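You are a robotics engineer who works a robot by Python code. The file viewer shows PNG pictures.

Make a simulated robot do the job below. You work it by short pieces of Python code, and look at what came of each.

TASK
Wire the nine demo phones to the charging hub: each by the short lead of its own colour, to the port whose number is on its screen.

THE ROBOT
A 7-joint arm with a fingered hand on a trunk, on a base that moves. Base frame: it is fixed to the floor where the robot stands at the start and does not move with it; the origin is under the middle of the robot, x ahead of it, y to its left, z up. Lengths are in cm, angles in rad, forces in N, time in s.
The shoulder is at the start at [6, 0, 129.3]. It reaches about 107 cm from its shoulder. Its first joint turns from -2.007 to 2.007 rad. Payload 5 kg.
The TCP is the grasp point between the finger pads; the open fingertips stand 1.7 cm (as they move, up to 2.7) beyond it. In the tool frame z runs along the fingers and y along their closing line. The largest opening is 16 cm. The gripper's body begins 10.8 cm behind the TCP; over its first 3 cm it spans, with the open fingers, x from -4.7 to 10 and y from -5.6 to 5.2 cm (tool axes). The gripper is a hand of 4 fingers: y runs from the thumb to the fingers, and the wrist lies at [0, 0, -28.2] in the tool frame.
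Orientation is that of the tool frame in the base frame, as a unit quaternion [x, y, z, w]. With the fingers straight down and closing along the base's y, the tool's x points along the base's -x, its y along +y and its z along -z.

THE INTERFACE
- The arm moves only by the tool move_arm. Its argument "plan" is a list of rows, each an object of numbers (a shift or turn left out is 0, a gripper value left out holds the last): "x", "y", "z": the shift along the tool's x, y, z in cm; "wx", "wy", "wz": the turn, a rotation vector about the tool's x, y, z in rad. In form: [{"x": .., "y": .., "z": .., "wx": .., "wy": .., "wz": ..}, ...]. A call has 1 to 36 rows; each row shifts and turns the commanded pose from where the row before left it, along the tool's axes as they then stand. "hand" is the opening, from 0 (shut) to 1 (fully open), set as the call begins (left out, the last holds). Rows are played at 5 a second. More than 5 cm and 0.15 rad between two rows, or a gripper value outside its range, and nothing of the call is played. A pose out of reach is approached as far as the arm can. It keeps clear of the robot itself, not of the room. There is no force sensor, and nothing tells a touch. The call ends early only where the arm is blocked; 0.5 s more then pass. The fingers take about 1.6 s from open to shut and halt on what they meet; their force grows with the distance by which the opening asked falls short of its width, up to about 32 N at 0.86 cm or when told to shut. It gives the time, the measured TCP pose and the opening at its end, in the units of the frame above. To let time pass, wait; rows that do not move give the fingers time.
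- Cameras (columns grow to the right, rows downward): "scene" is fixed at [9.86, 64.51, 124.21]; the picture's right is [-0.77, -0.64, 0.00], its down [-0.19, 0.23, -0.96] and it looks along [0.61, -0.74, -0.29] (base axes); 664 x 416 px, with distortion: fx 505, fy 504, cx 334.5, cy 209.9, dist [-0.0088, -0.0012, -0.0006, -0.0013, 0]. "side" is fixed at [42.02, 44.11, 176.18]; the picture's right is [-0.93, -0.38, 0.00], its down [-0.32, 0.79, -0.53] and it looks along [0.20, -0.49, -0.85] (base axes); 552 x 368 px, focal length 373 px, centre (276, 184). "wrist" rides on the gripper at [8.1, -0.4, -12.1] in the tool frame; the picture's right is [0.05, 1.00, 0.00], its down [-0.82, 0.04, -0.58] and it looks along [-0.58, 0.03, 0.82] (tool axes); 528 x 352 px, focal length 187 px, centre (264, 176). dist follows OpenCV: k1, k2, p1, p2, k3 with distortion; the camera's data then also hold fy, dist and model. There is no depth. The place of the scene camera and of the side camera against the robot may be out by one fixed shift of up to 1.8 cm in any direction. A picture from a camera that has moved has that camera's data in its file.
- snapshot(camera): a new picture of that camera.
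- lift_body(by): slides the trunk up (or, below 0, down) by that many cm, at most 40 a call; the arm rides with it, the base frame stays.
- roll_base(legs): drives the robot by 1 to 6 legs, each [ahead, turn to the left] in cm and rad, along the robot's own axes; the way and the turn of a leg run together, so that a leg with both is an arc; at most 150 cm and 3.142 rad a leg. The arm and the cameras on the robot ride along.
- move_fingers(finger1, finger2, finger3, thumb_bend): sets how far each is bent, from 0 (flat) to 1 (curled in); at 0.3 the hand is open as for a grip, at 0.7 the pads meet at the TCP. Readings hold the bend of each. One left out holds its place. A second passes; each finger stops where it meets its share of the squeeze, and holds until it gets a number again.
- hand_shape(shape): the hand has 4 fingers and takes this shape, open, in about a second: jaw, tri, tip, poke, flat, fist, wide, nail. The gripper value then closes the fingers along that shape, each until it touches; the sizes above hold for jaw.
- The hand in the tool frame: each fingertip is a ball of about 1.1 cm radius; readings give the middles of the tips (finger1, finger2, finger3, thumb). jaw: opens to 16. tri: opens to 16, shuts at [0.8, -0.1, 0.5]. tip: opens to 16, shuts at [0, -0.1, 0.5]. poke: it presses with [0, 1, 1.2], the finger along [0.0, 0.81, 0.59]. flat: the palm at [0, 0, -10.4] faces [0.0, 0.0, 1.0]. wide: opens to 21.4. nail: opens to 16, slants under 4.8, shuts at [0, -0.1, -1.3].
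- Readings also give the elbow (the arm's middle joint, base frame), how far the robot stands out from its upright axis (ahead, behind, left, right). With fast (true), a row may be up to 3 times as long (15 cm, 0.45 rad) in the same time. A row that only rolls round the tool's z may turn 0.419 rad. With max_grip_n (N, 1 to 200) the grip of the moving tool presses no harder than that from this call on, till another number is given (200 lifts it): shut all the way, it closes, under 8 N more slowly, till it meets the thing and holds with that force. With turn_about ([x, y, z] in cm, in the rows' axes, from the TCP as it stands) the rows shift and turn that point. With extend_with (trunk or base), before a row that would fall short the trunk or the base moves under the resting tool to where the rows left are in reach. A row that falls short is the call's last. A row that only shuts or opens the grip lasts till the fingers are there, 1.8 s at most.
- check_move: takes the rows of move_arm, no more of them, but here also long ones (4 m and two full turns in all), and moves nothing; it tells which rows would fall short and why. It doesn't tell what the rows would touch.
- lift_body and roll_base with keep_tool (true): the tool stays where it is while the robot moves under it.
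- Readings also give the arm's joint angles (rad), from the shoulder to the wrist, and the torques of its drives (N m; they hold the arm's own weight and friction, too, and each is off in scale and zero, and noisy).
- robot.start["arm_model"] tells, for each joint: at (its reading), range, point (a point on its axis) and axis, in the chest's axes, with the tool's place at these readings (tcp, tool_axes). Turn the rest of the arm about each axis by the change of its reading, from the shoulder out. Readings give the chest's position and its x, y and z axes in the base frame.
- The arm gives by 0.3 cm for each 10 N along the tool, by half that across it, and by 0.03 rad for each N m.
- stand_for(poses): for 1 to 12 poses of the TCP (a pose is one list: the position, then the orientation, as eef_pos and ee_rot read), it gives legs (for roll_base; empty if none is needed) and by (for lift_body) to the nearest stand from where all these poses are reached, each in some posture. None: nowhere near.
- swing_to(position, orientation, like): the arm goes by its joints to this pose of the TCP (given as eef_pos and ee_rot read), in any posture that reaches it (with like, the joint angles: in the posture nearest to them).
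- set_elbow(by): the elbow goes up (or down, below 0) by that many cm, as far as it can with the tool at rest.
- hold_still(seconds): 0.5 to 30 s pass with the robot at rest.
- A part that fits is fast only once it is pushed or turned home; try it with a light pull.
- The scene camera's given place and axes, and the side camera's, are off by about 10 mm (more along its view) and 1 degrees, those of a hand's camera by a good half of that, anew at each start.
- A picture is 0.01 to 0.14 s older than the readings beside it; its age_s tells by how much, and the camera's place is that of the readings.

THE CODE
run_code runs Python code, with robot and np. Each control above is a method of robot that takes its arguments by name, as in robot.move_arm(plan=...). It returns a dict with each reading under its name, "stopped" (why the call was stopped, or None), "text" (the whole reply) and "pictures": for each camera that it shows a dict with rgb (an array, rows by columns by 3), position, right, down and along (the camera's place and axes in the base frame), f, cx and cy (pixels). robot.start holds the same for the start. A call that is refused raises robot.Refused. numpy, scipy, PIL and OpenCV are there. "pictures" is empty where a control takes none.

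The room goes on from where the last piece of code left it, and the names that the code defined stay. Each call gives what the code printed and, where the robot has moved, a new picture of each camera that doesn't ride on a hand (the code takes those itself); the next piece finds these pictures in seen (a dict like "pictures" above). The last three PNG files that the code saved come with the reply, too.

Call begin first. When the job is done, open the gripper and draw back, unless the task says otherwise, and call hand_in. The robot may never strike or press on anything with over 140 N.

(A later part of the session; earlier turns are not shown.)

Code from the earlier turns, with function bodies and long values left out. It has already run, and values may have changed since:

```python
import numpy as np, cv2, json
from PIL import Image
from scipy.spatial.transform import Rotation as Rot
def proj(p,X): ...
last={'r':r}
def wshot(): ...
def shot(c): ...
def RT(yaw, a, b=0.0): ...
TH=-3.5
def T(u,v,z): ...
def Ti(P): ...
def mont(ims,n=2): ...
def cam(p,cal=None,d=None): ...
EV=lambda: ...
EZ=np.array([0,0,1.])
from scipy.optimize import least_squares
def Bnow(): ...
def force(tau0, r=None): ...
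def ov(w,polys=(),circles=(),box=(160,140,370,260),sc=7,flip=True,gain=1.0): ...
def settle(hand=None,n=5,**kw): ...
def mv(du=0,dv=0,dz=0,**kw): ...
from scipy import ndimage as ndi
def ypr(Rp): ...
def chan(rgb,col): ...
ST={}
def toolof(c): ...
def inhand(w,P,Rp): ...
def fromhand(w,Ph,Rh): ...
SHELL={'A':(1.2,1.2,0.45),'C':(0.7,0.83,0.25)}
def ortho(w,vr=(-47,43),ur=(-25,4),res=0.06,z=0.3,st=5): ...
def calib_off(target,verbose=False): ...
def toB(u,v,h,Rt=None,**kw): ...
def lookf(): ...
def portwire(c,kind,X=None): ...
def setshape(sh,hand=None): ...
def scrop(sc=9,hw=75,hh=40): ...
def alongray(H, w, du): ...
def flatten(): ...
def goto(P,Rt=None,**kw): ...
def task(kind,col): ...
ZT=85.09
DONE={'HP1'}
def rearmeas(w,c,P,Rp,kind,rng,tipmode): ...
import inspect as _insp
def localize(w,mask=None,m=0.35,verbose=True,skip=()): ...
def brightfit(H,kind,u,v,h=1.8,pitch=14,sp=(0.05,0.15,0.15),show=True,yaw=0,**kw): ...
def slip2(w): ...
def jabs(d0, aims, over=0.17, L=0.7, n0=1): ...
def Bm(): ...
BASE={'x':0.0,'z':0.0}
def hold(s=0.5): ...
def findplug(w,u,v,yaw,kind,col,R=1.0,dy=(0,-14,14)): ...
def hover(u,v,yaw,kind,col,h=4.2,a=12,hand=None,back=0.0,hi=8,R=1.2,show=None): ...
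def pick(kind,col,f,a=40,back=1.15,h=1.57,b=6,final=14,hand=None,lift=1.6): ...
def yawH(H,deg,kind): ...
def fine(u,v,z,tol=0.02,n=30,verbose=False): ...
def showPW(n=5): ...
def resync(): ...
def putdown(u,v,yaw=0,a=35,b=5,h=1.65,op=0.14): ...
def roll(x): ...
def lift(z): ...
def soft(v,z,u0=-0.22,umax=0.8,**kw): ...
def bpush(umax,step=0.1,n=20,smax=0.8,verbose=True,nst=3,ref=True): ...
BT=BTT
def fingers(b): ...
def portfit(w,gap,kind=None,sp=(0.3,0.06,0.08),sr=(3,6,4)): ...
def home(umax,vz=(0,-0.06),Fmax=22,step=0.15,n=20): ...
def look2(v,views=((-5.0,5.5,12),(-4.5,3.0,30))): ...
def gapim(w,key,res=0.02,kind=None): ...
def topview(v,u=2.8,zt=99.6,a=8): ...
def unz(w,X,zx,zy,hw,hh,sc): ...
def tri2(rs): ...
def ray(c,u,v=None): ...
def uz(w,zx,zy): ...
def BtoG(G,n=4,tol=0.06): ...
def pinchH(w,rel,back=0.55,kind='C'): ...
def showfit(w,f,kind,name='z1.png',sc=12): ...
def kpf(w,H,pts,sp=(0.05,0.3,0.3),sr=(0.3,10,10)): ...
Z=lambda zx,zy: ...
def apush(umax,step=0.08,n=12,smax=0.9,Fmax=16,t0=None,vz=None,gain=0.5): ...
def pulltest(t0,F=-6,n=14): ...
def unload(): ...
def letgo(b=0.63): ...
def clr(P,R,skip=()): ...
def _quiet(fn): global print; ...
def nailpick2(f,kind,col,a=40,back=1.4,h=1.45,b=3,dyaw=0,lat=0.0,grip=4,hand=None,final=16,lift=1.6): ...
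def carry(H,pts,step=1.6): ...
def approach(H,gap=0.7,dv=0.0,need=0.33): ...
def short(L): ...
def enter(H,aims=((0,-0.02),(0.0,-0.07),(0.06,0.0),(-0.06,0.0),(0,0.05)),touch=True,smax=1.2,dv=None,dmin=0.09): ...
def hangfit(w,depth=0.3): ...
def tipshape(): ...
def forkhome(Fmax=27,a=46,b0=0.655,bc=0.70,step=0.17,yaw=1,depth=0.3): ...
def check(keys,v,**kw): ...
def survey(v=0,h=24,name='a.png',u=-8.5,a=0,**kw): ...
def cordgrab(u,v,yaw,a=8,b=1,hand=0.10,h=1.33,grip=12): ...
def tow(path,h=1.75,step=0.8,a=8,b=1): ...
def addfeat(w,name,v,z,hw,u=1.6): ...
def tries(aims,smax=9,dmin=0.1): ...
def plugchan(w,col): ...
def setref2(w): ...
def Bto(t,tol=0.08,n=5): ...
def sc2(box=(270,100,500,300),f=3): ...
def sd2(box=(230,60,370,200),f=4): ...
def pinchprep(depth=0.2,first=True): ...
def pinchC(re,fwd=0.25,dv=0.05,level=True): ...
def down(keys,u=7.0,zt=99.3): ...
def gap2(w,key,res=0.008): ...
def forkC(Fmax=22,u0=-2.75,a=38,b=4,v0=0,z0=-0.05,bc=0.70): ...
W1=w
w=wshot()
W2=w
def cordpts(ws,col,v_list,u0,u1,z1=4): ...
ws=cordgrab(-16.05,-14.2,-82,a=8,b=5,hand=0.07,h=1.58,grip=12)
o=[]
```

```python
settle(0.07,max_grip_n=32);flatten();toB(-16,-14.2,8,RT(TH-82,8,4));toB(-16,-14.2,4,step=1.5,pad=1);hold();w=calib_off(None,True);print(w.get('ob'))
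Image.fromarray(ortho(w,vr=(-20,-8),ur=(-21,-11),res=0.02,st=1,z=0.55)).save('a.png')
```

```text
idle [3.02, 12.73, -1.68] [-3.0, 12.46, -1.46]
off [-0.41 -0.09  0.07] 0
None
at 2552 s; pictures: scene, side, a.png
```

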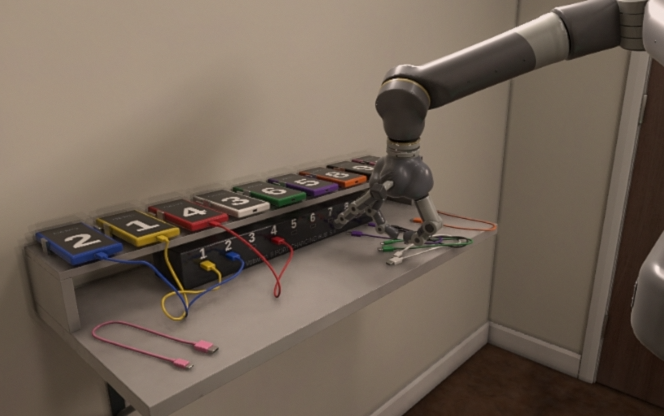

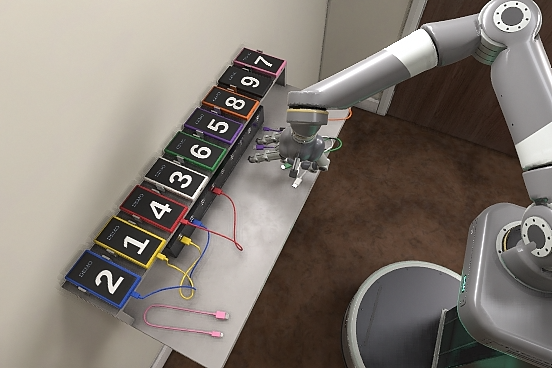

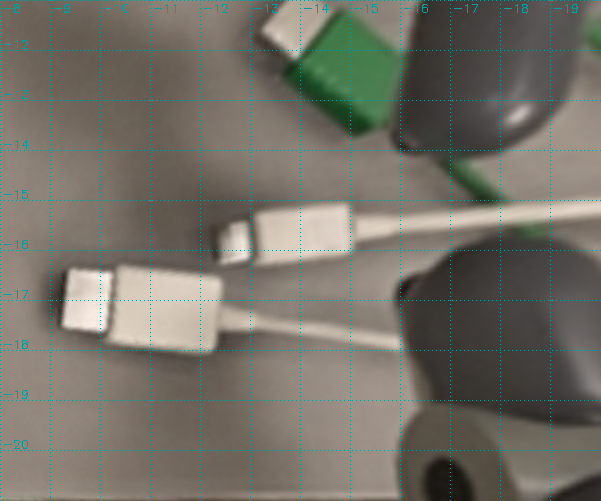

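```python
ws=cordgrab(-15.7,-14.2,-85,a=8,b=3,hand=0.075,h=1.33,grip=12)
mv(0,0,1.5,step=0.6,pad=1);ws.append(wshot());print(last['r']['fingertips'])
Image.fromarray(mont([ov(x,box=(234,130,294,200),sc=5,gain=1.3) for x in ws],4)).save('a.png')
```

```text
idle [3.01, 12.56, -1.73] [-2.99, 12.52, -1.52]
  grab h 1.23 Fz -1 gap 1.02
[[3.01, 12.56, -1.73], [0.02, 1.04, -1.15], [-3.02, 12.55, -1.58], [-0.02, -1.52, -1.28]]
at 2568 s; pictures: scene, side, a.png
```

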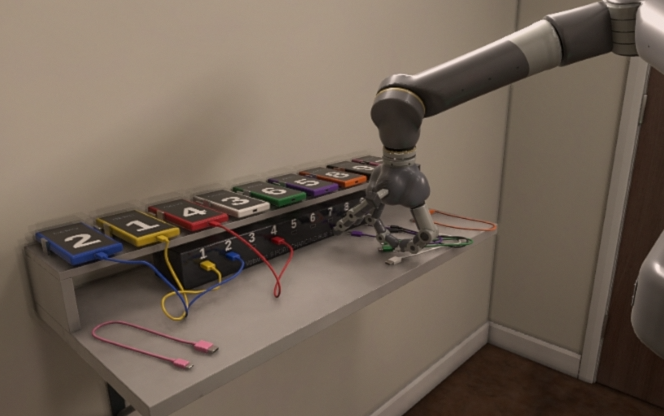

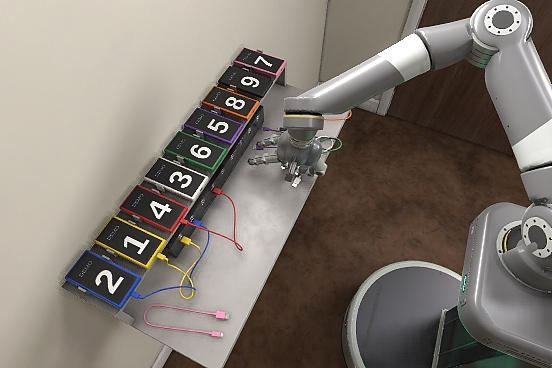

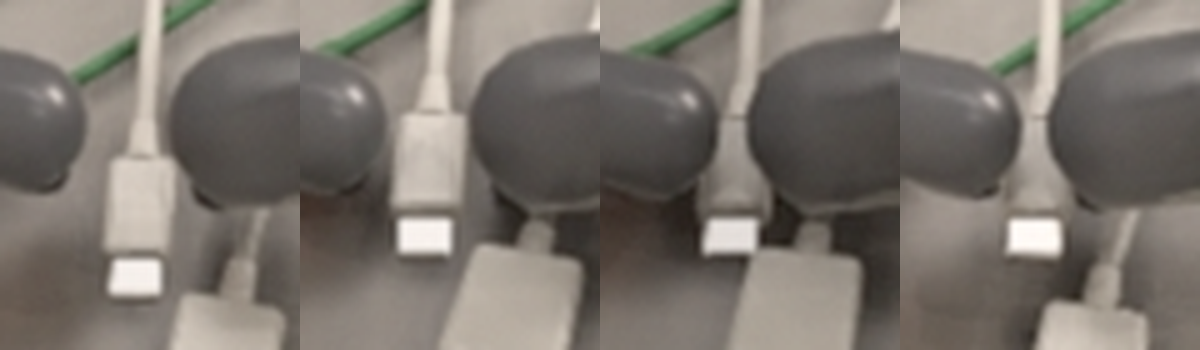

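```python
o=[]
for u,v,h in ((-15,-16,10),(-14,-21,18),(-13,-25,23)):
    toB(u,v,h,RT(TH-82,8,3),step=0.7);o.append(np.vstack([sc2((350,130,490,280),3),sd2((245,90,365,200),3.5)]))
Image.fromarray(np.hstack(o)).save('z1.png');print(last['r']['fingertips'])
```

```text
[[3.01, 12.56, -1.73], [0.02, 1.04, -1.15], [-3.02, 12.55, -1.58], [-0.02, -1.52, -1.28]]
at 2576 s; pictures: scene, side, z1.png
```

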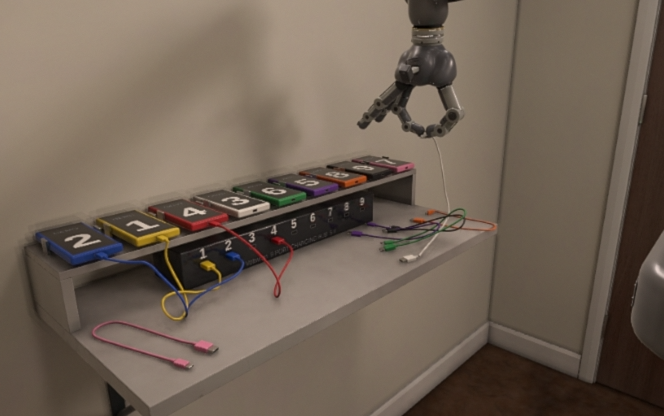

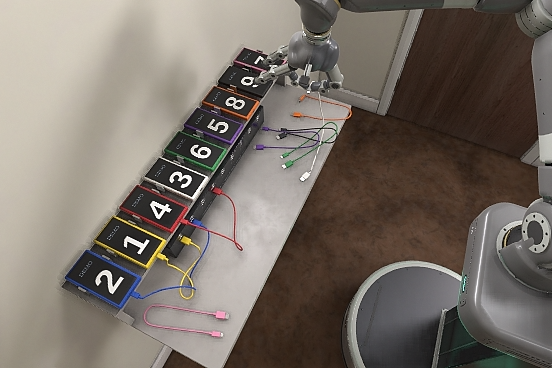

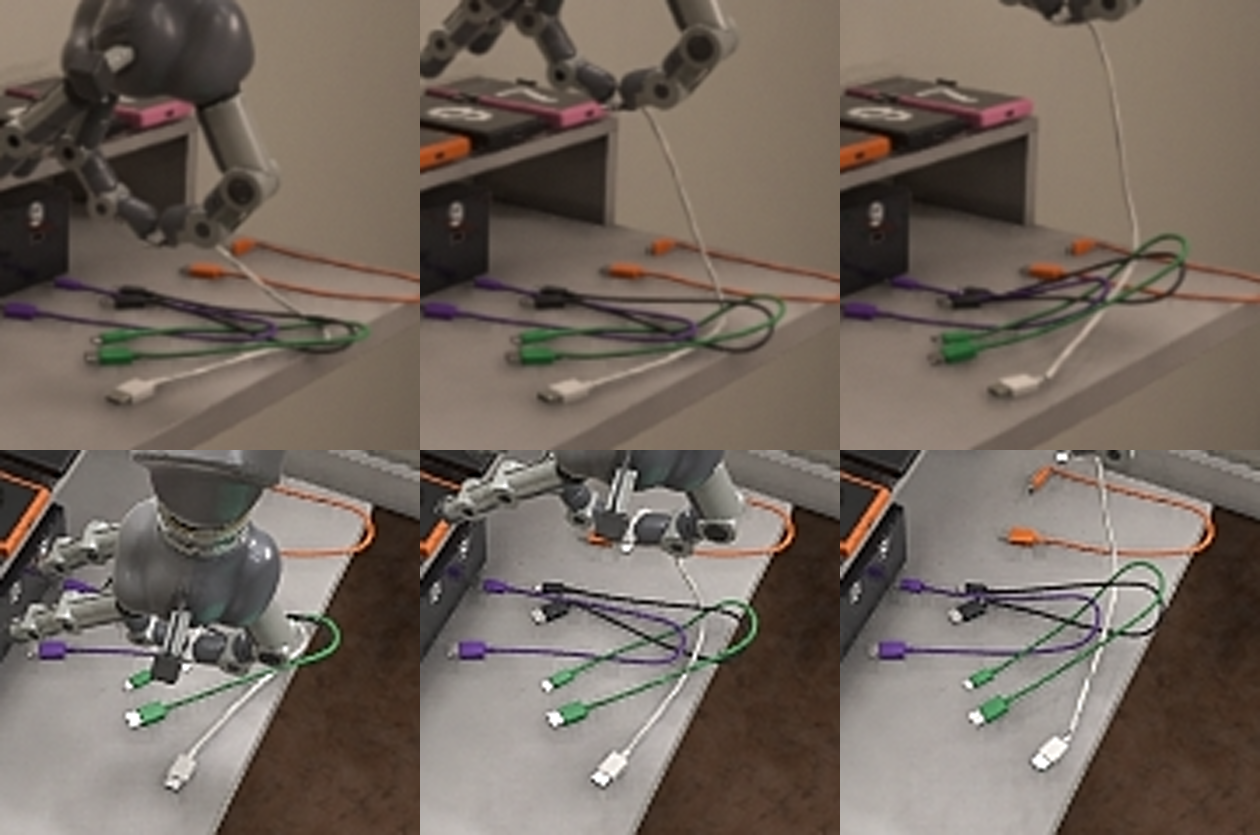

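```python
o=[]
for u,v,h in ((-12,-24,27),(-11,-23,31),(-11,-22,35)):
    toB(u,v,h,RT(TH-82,8,3),step=0.5);hold(1);o.append(np.vstack([sc2((350,130,490,280),3),sd2((245,90,365,200),3.5)]))
Image.fromarray(np.hstack(o)).save('z1.png');print(last['r']['fingertips'])
```

```text
[[3.01, 12.56, -1.73], [0.02, 1.04, -1.15], [-3.02, 12.55, -1.58], [-0.02, -1.52, -1.28]]
at 2586 s; pictures: scene, side, z1.png
```

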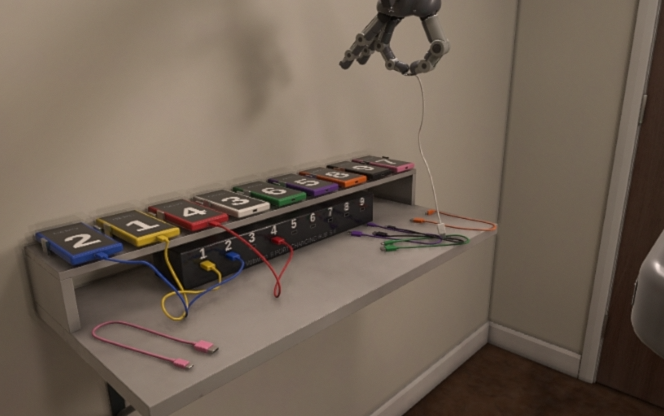

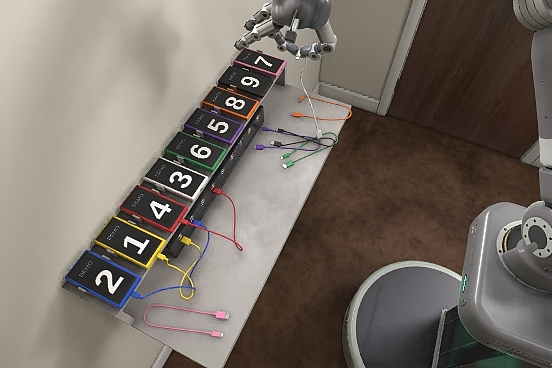

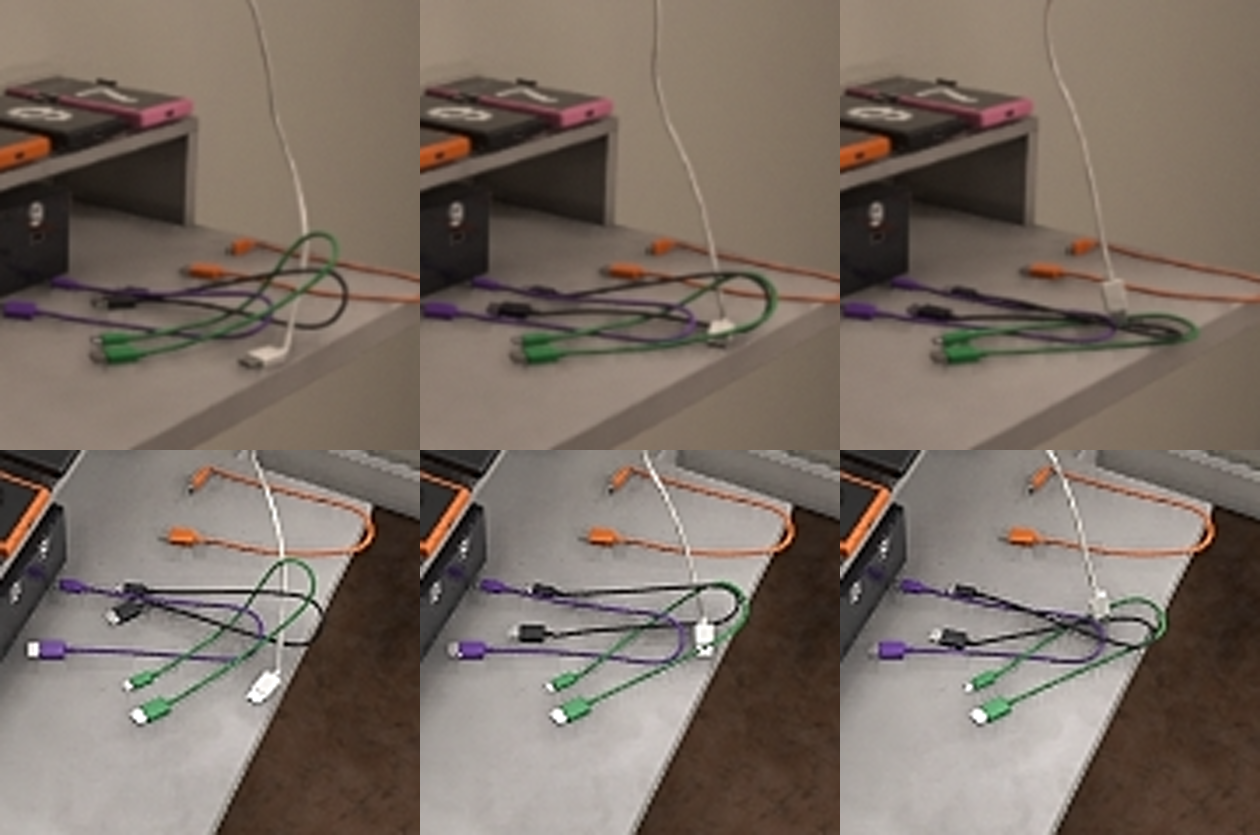

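```python
toB(-11,-21,41,RT(TH-85,8,3),step=0.6);toB(-8,0,41,RT(TH-130,8,3),step=0.7,rstep=0.04);hold(6)
Image.fromarray(np.hstack([sc2((250,100,400,300),3),sd2((200,100,350,300),3)])).save('z1.png')
```

```text
at 2602 s; pictures: scene, side, z1.png
```

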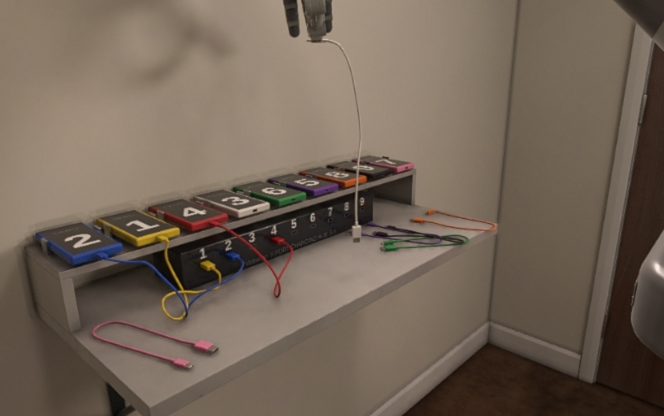

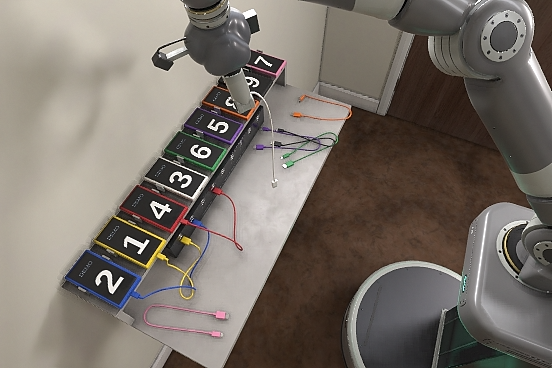

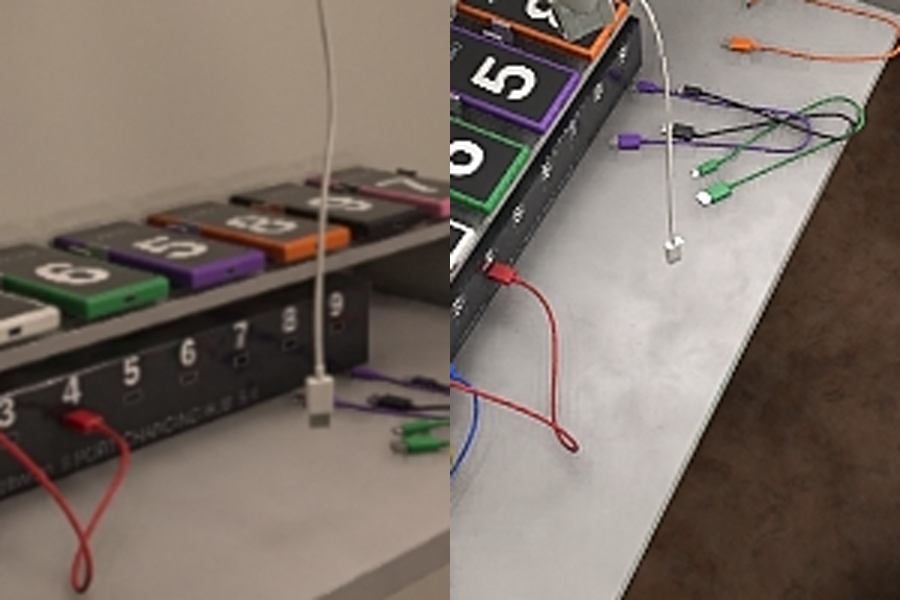

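```python
X=tri2([ray(shot('scene'),356.5,242),ray(shot('side'),275,187)]);print(X)
d=np.array([-5.5,2.0])-X[:2];u0,v0=-8+d[0],0+d[1];h0=41-X[2];print(u0,v0,h0)
toB(u0,v0,h0+2.5,RT(TH-130,8,3),step=0.4);hold(3);o=[]
for du,dv,dh in ((-1,-1,-0.5),(-4,-3,-3),(-7,-6,-9)):
    toB(u0+du,v0+dv,h0+dh,step=0.5);o.append(np.vstack([sc2((280,180,420,310),3),sd2((215,135,335,245),3.5)]))
Image.fromarray(np.hstack(o)).save('z1.png')
```

```text
[-14.86  -4.32   6.96]
1.3622596940769771 6.3152415584040416 34.035119427305744
Traceback (most recent call last):
  File "code322", line 4, in <module>
    toB(u0,v0,h0+2.5,RT(TH-130,8,3),step=0.4);hold(3);o=[]
    ~~~^^^^^^^^^^^^^^^^^^^^^^^^^^^^^^^^^^^^^^
  File "code61", line 15, in toB
    def toB(u,v,h,Rt=None,**kw): return gotoB(T(u,v,ZT+h)-OFF['v'],Rt,**kw)
                                        ~~~~~^^^^^^^^^^^^^^^^^^^^^^^^^^^^^^
  File "code15", line 8, in gotoB
    return goto(np.array(B)-Rt.apply(BT),Rt,**kw)
  File "code130", line 7, in goto
    cmd['P'],cmd['R']=p,R;OFF['v']=np.zeros(3);raise RuntimeError('fell short: '+r['text'][:200])
                                               ^^^^^^^^^^^^^^^^^^^^^^^^^^^^^^^^^^^^^^^^^^^^^^^^^^
RuntimeError: fell short: clock: 2607.7
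eef_pos: [75.25, 5.13, 121.77]
ee_rot: [0.917, 0.392, -0.037, 0.058]
gripper_width: 13.01
shape: fingers
bend: [0.0, 0.74, 0.02, 0.6]
fingertips: [[3.01, 12.56, -1.73], [0.02, 1.04, -1.1
at 2608 s; pictures: scene, side
```

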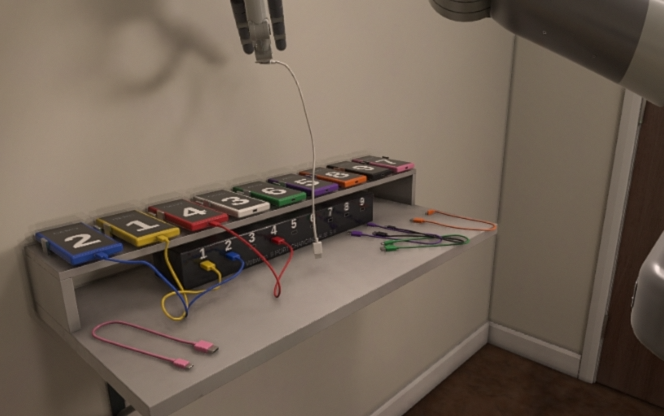

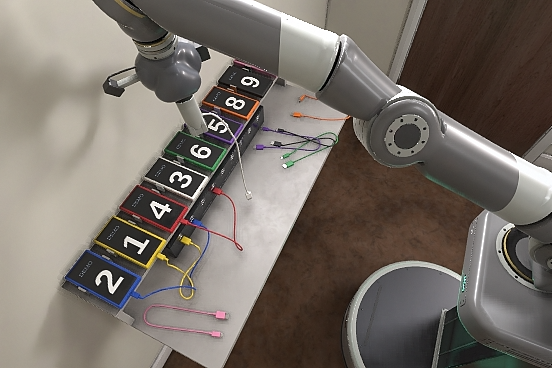

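```python
hold(4);b=Ti(Bnow());print(b-[0,0,ZT]);u0,v0=b[0],b[1];o=[]
for du,dv,h in ((-0.7,-0.3,33.5),(-3.5,-2.5,31),(-6.5,-5.5,25)):
    toB(u0+du,v0+dv,h,RT(TH-130,8,3),step=0.5);o.append(np.vstack([sc2((280,180,420,310),3),sd2((215,135,335,245),3.5)]))
Image.fromarray(np.hstack(o)).save('z1.png')
```

```text
[-1.35  5.37 37.99]
at 2621 s; pictures: scene, side, z1.png
```

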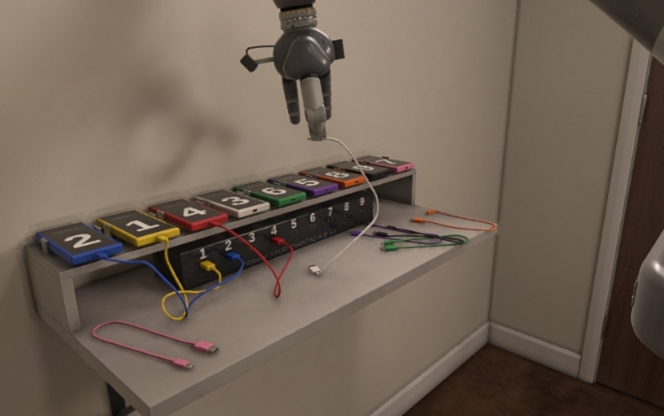

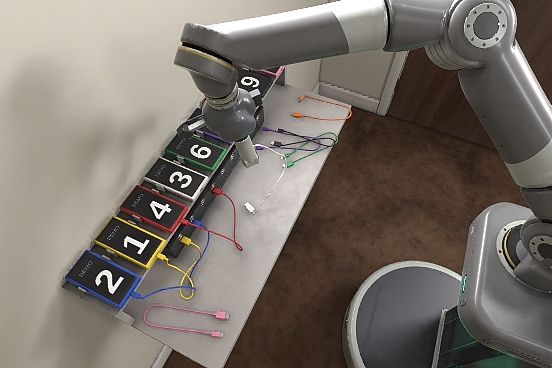

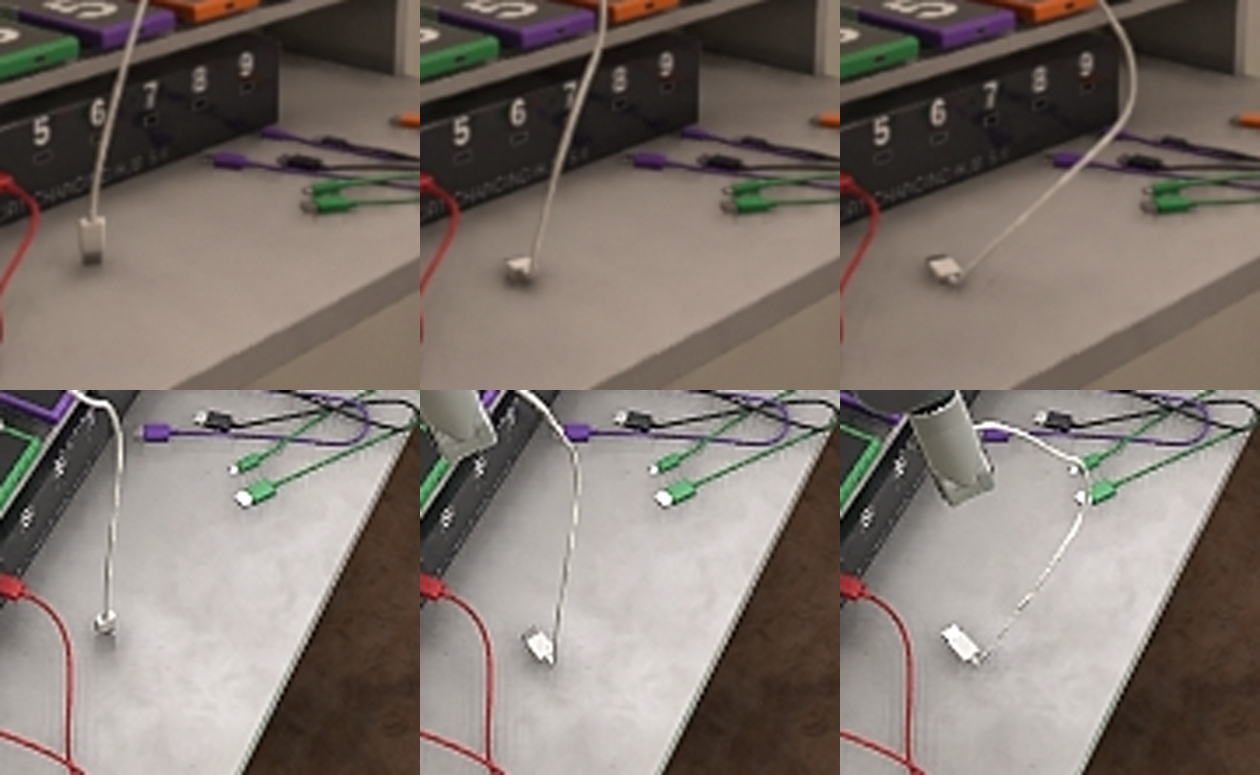

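```python
o=[]
for u,v,h,y in ((-11,-3,17,-150),(-11.5,-5.5,8,-165),(-11.5,-6,2.5,-165)):
    toB(u,v,h,RT(TH+y,8,3),step=0.7,rstep=0.05);o.append(np.vstack([sc2((280,180,420,310),3),sd2((215,135,335,245),3.5)]))
Image.fromarray(np.hstack(o)).save('z1.png');calib_off(None,True)
w=wshot();Image.fromarray(ortho(w,vr=(-20,14),ur=(-30,0),res=0.04,st=2)).save('a.png')
```

```text
off [-0.37  0.11 -0.06] 0
at 2630 s; pictures: scene, side, z1.png, a.png
```

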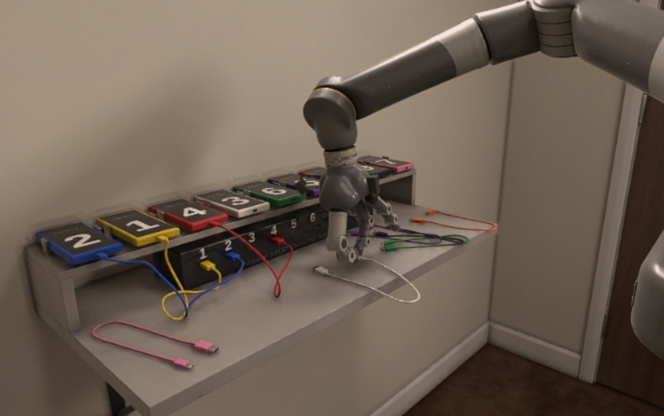

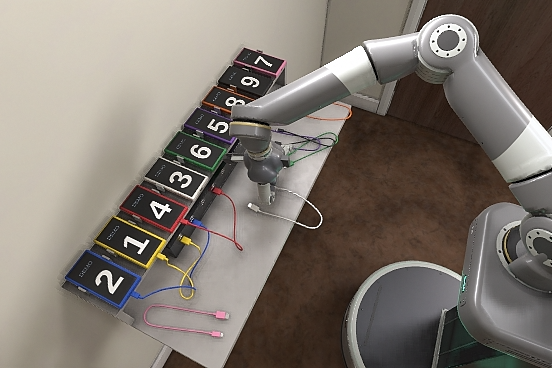

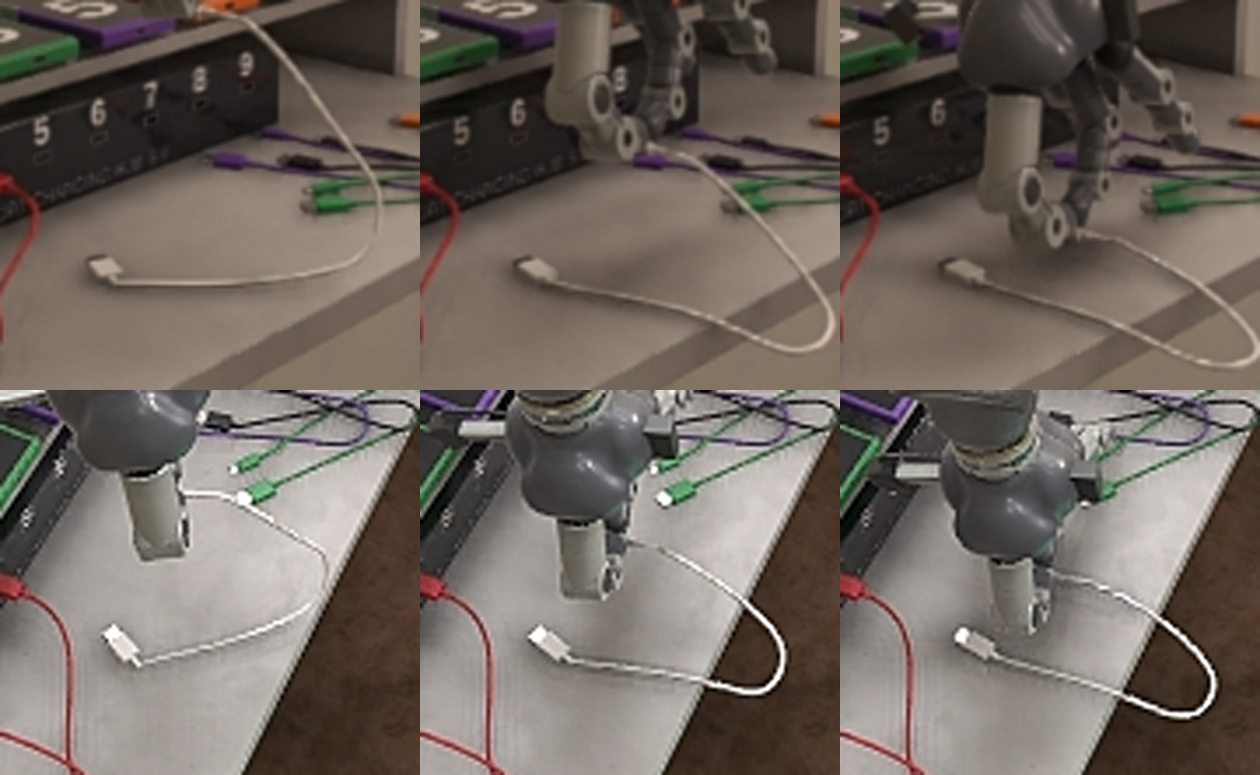

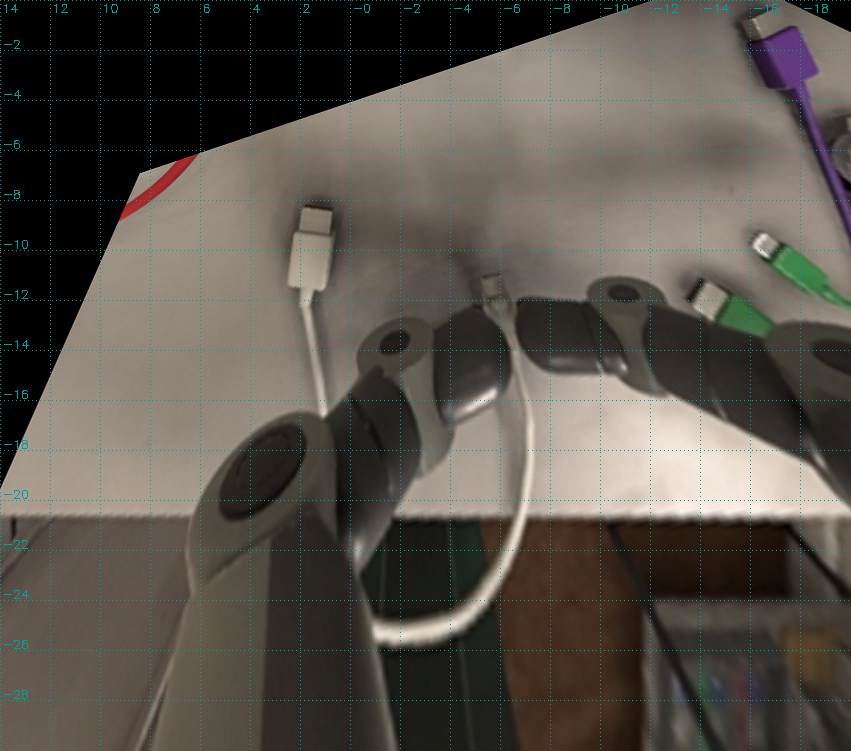

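```python
toB(-11.2,-6,1.35,RT(TH-165,8,3),step=0.4,pad=1);settle(0.085,max_grip_n=14);mv(0,0,3,step=0.8);mv(-2,0,6)
toB(-14,-2,12,RT(TH-85,8,3));toB(-12,1.5,10,RT(TH,10,3));task('A','white');settle(0.10);flatten()
w,f=hover(-10.6,1.6,-5,'A','white',hand=0.1,show=True)
```

```text
idle [3.03, 12.61, -1.63] [-3.07, 12.58, -1.68]
hover [-10.08   1.4   85.47] [-7.59  0.   -0.  ] rms 0.27 n 56 dx [-0.   -0.    0.   -0.   -0.   -0.03]
at 2646 s; pictures: scene, side, z2.png
```

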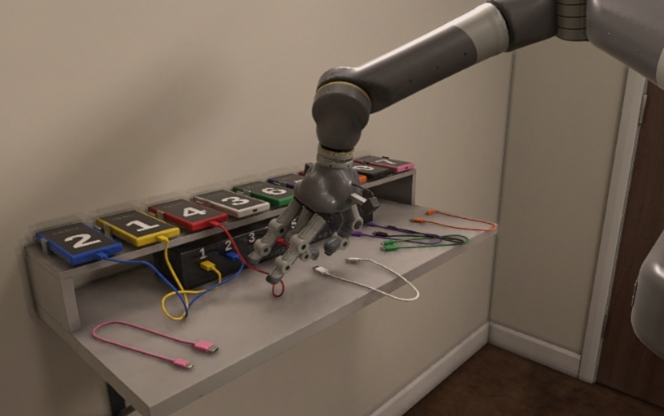

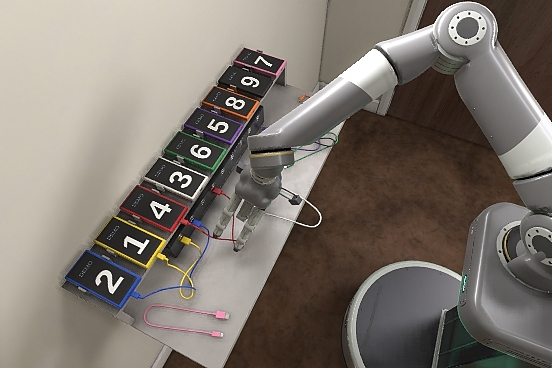

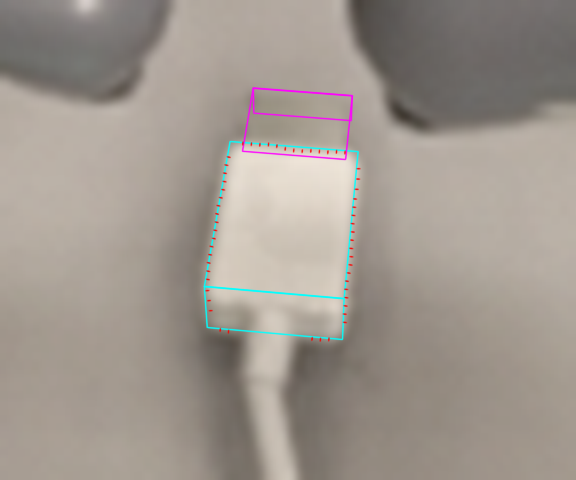

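```python
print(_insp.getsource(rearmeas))
H=nailpick2(f,'A','white',a=40,back=1.4,h=1.45,b=6,hand=0.1,final=16)
```

```text
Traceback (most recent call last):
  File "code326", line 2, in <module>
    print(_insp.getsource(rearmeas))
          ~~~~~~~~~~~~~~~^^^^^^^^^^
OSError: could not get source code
at 2646 s; pictures: none, as the robot has not moved
```

```python
H=nailpick2(f,'A','white',a=40,back=1.4,h=1.45,b=6,hand=0.1,final=16)
```

```text
err [ 0.   -0.01 -0.68] k 9 Fz -0 n 50 0.34
  err [-0.07  0.04 -0.04] k 10 Fz -2 n 47 0.49
  idle [2.96, 12.55, -1.57] [-3.02, 12.55, -1.58]
  gap 1.46 [ 0.02  1.4  -1.09] [ 0.03 -1.66 -1.3 ]
at 2661 s; pictures: scene, side, a.png
```

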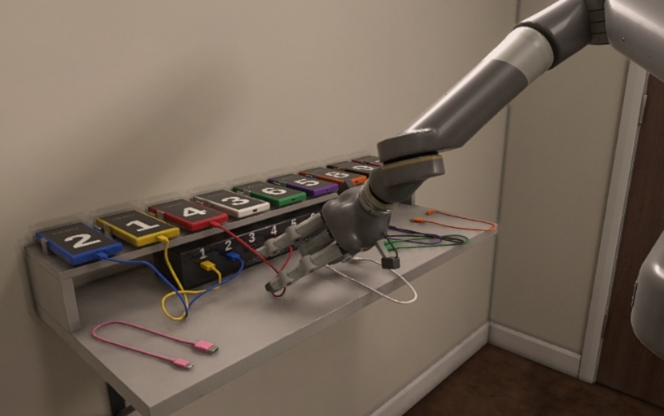

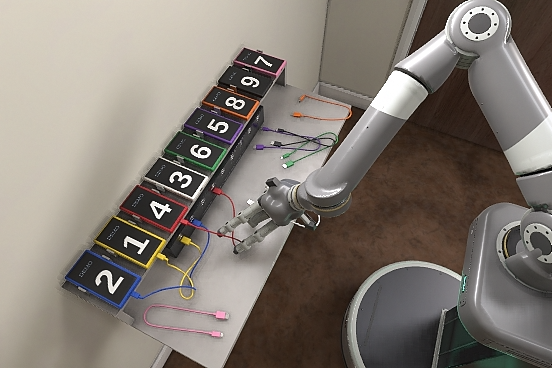

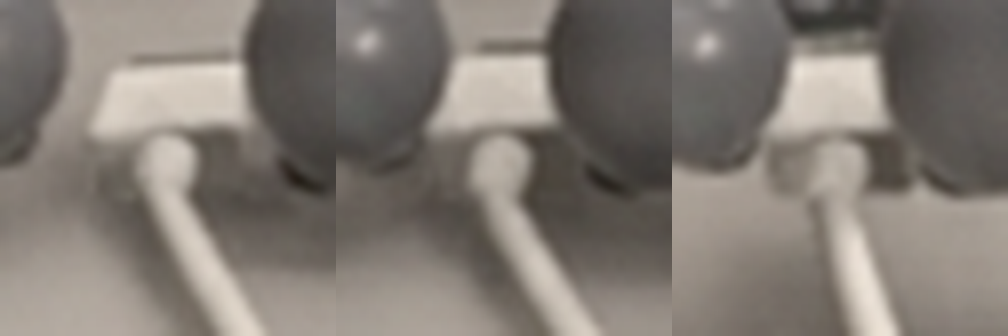

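```python
H0=H;H1=brightfit(H0,'A',-9.5,0,h=2.4,pitch=12,sp=(0.05,0.2,0.15),sr=(5,4,6));wb=ST['wb'];im1=np.array(Image.open('z1.png'))
H2=brightfit(H0,'A',-5.5,-2,h=5.5,pitch=0,sp=(0.05,0.2,0.15),sr=(5,4,6));im2=np.array(Image.open('z1.png'))
Image.fromarray(np.vstack([im1,im2])).save('z1.png')
for h_ in (H0,H1,H2): print(h_[0].round(3),np.round(ypr(RT(TH,40)*h_[1]),1),(h_[0]+h_[1].apply([2.01,0,0])).round(3))
```

```text
edges {'left': (-0.23, 6), 'right': (-0.33, 2), 'botL': (0.1, 3), 'botR': (-0.02, 3), 'rearL': (0.13, 4), 'rearR': (0.72, 2), 'tip': (0.0, 8), 'shL': (-0.01, 2)}
 [-9.4  -0.05 87.38] [  2.99 -13.08  -0.54] rms 0.45 n 30 dx [-0.   -0.05  0.   -1.33  0.81  2.93]
  edges {'left': (-0.19, 6), 'right': (-0.74, 3), 'botL': (-0.03, 3), 'botR': (-0.05, 3), 'rearL': (-0.19, 5), 'rearR': (0.52, 3), 'tip': (-0.0, 8)}
 [-5.37 -1.95 90.35] [ 1.57  1.12 -0.5 ] rms 0.45 n 31 dx [-0.01 -0.03 -0.06 -0.55 -1.46  1.77]
[-0.27 -0.03  0.47] [ 0. -0. -1.] [-1.81 -0.03  1.76]
[-0.27 -0.08  0.46] [ 2.9 -0.9 -2.3] [-1.78  0.02  1.78]
[-0.22 -0.07  0.5 ] [ 1.8  1.4 -1.6] [-1.79 -0.    1.75]
at 2664 s; pictures: scene, side, z1.png
```

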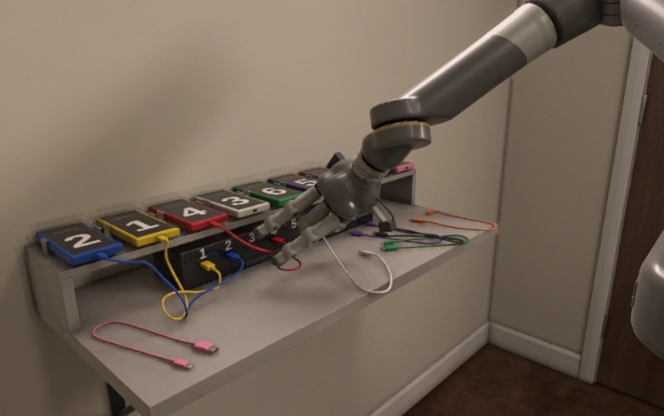

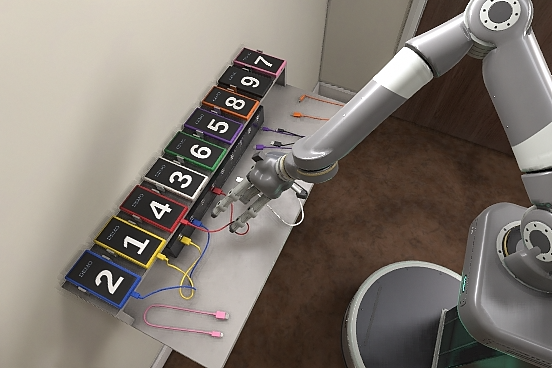

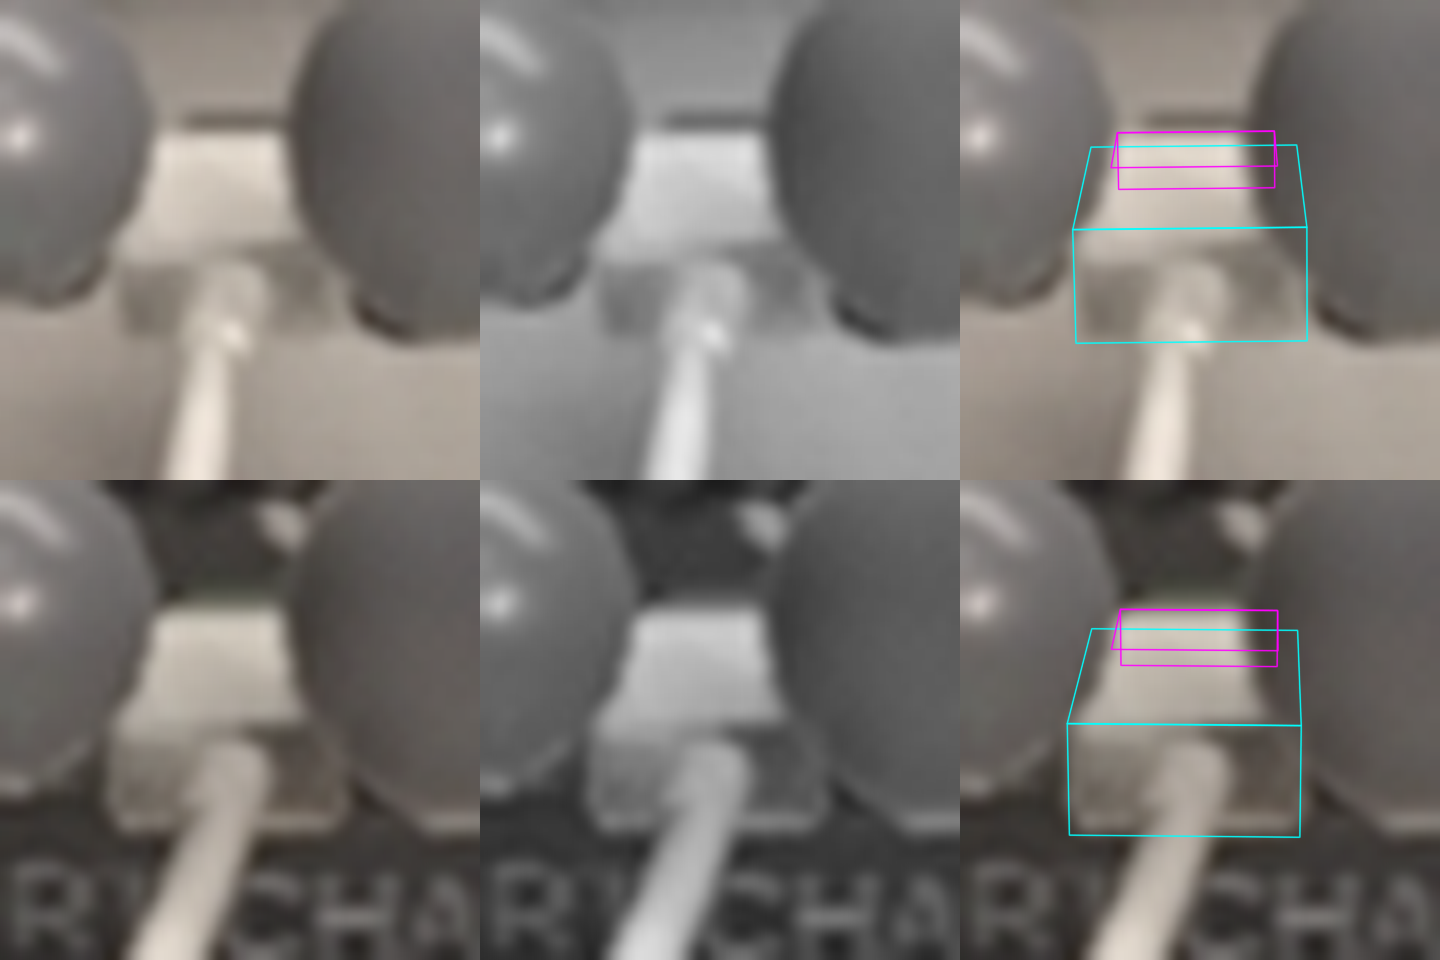

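```python
def kp2(w,H,pts,sp=(0.05,0.3,0.3),sr=(1,10,0.5),box=(286,186),sc=12):
    c=cam(w);P0,R0=fromhand(w,*H);sig=np.concatenate([sp,np.radians(sr)]);get=lambda x:(P0+R0.apply(x[:3]),R0*Rot.from_rotvec(x[3:]))
    A=np.array([p[0] for p in pts],float);U=np.array([[np.nan if t is None else b-t/sc for t,b in zip(p[1],box)] for p in pts],float);m=~np.isnan(U)
    fun=lambda y:np.concatenate([((proj(c,get(y*sig)[0]+get(y*sig)[1].apply(A))-U)[m]/0.2),y])
    y=least_squares(fun,np.zeros(6)).x;x=y*sig;print('  kp dx',x[:3].round(2),np.degrees(x[3:]).round(1),'res',(fun(y)[:-6]*0.2).round(2));return inhand(w,*get(x))
print(SHELL)
sh=SHELL['A']
H=kp2(ST['wb'],H0,[((-1.01,0.74,0),(110,None)),((-1.01,-0.74,0),(348,None)),((-1.01,0,-0.38),(None,345)),((1.01+sh[0],0,sh[2]/2),(None,113)),((1.01,0,0.38),(None,130))])
print(H[0].round(3),np.round(ypr(RT(TH,40)*H[1]),1),(H[0]+H[1].apply([2.01,0,0])).round(3))
showfit(wb,fromhand(wb,*H),'A')
```

```text
{'A': (1.0, 1.2, 0.45), 'C': (0.7, 0.83, 0.25)}
  kp dx [-0.03 -0.09  0.05] [-0.  -2.8  0. ] res [-0.23  0.23  0.09  0.15 -0.24]
[-0.28 -0.12  0.41] [ 0.1  2.8 -1. ] [-1.88 -0.12  1.62]
at 2664 s; pictures: z1.png
```

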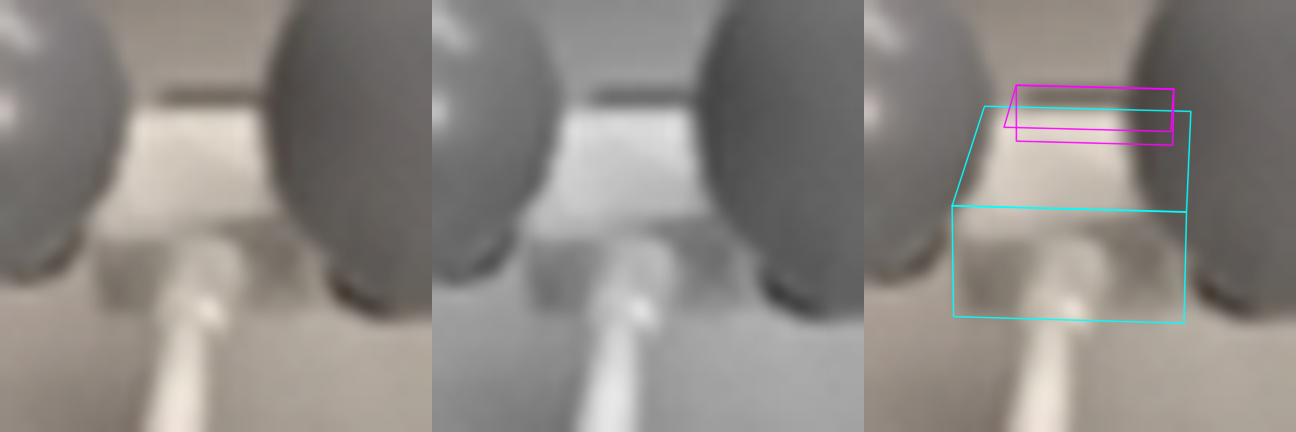

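```python
H=(H[0],H[1]*Rot.from_euler('x',-1.2,degrees=True));H=alongray(yawH(H,0.3,'A'),wb,0.11)
carry(H,[(-6,2,8,0),(-5,7,7.5,0)],step=1.2)
res=enter(H,smax=1.5);print(res,BASE)
```

```text
tool b,a,yaw [ 2.1 44.2 -1. ] pitch 7 {'hub/f3': 0.24, 'plug HP2/f2': 0.15, 'plug HP4/thumb': -0.06, 'plug Pred/f3': 0.08}
  at [-0.86 -1.55 -0.2 ] 7 [ 0.2  6.7 -0.3]
  fine M [-0.41 -1.6   0.01]
  flat stall -0.30 -0.28 -0.25 -0.23 -0.22 | v,z -1.59 0.02 -> -1.44 0.03 | slip -0.0 -0.0
  fine Mmrml [-0.22 -0.04 -0.03]
  port stall -0.15 -0.06 0.03 0.13 0.13 0.18 0.21 0.23 0.27 0.27 0.28 0.28 | v,z -0.03 0.02 -> 0.11 0.01 | slip -0.6 -0.1
in {'x': np.float64(1.205898963103757), 'z': np.float64(-0.06674272744626424)}
at 2689 s; pictures: scene, side, a.png
```

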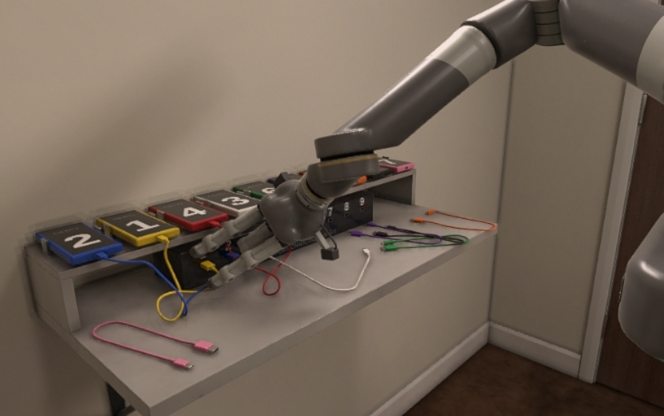

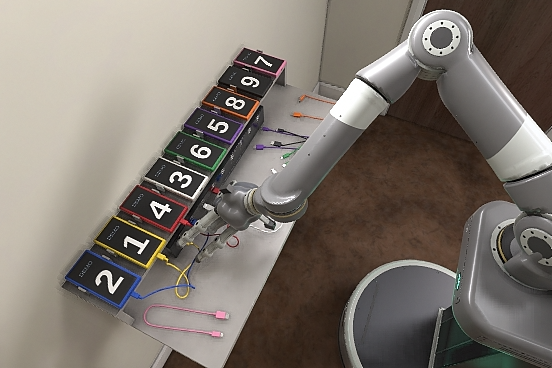

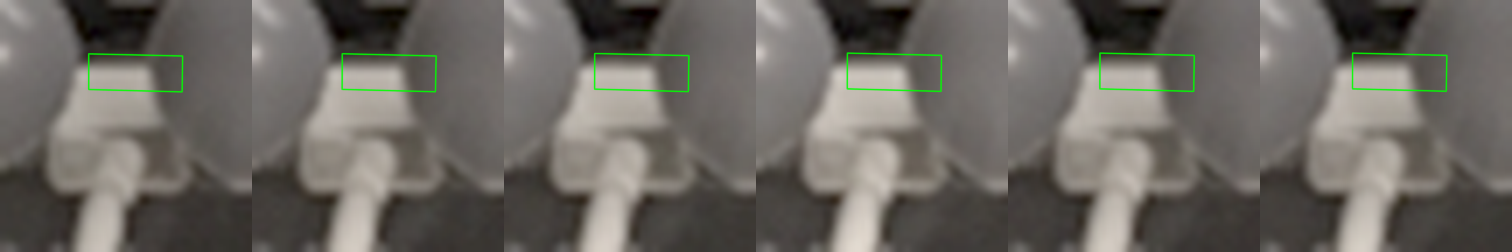

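```python
w,e=lookf();p,R=toolof(cam(w));print(e.round(2),force(ST['t0']).round(1))
for dz in (0,0.2,0.4):
    for da in (0,-4):
        R2=Rot.from_rotvec(np.radians(-da)*EV())*R;B=p+R.apply(BT)+dz*EZ;print(dz,da,{k:v for k,v in clr(B-R2.apply(BT),R2).items() if v<0.8})
Image.fromarray(ov(w,portwire(cam(w),'A'),box=(120,110,400,260),sc=5,gain=1.6)).save('a.png')
Image.fromarray(scrop()).save('z1.png')
```

```text
[0.29 0.11 0.01] [ 1.3 -0.1  0.1]
0 0 {'plug HP2/f2': 0.38, 'plug HP4/thumb': 0.07, 'plug Pred/f3': 0.67}
0 -4 {'hub/f3': 0.67, 'plug HP2/f2': 0.38, 'plug HP4/thumb': 0.07, 'plug Pred/f3': 0.37}
0.2 0 {'plug HP2/f2': 0.51, 'plug HP4/thumb': 0.22, 'plug Pred/f3': 0.62}
0.2 -4 {'hub/f3': 0.71, 'plug HP2/f2': 0.52, 'plug HP4/thumb': 0.22, 'plug Pred/f3': 0.32}
0.4 0 {'plug HP2/f2': 0.66, 'plug HP4/thumb': 0.38, 'plug Pred/f3': 0.6}
0.4 -4 {'hub/f3': 0.77, 'plug HP2/f2': 0.66, 'plug HP4/thumb': 0.39, 'plug Pred/f3': 0.3}
at 2689 s; pictures: a.png, z1.png
```

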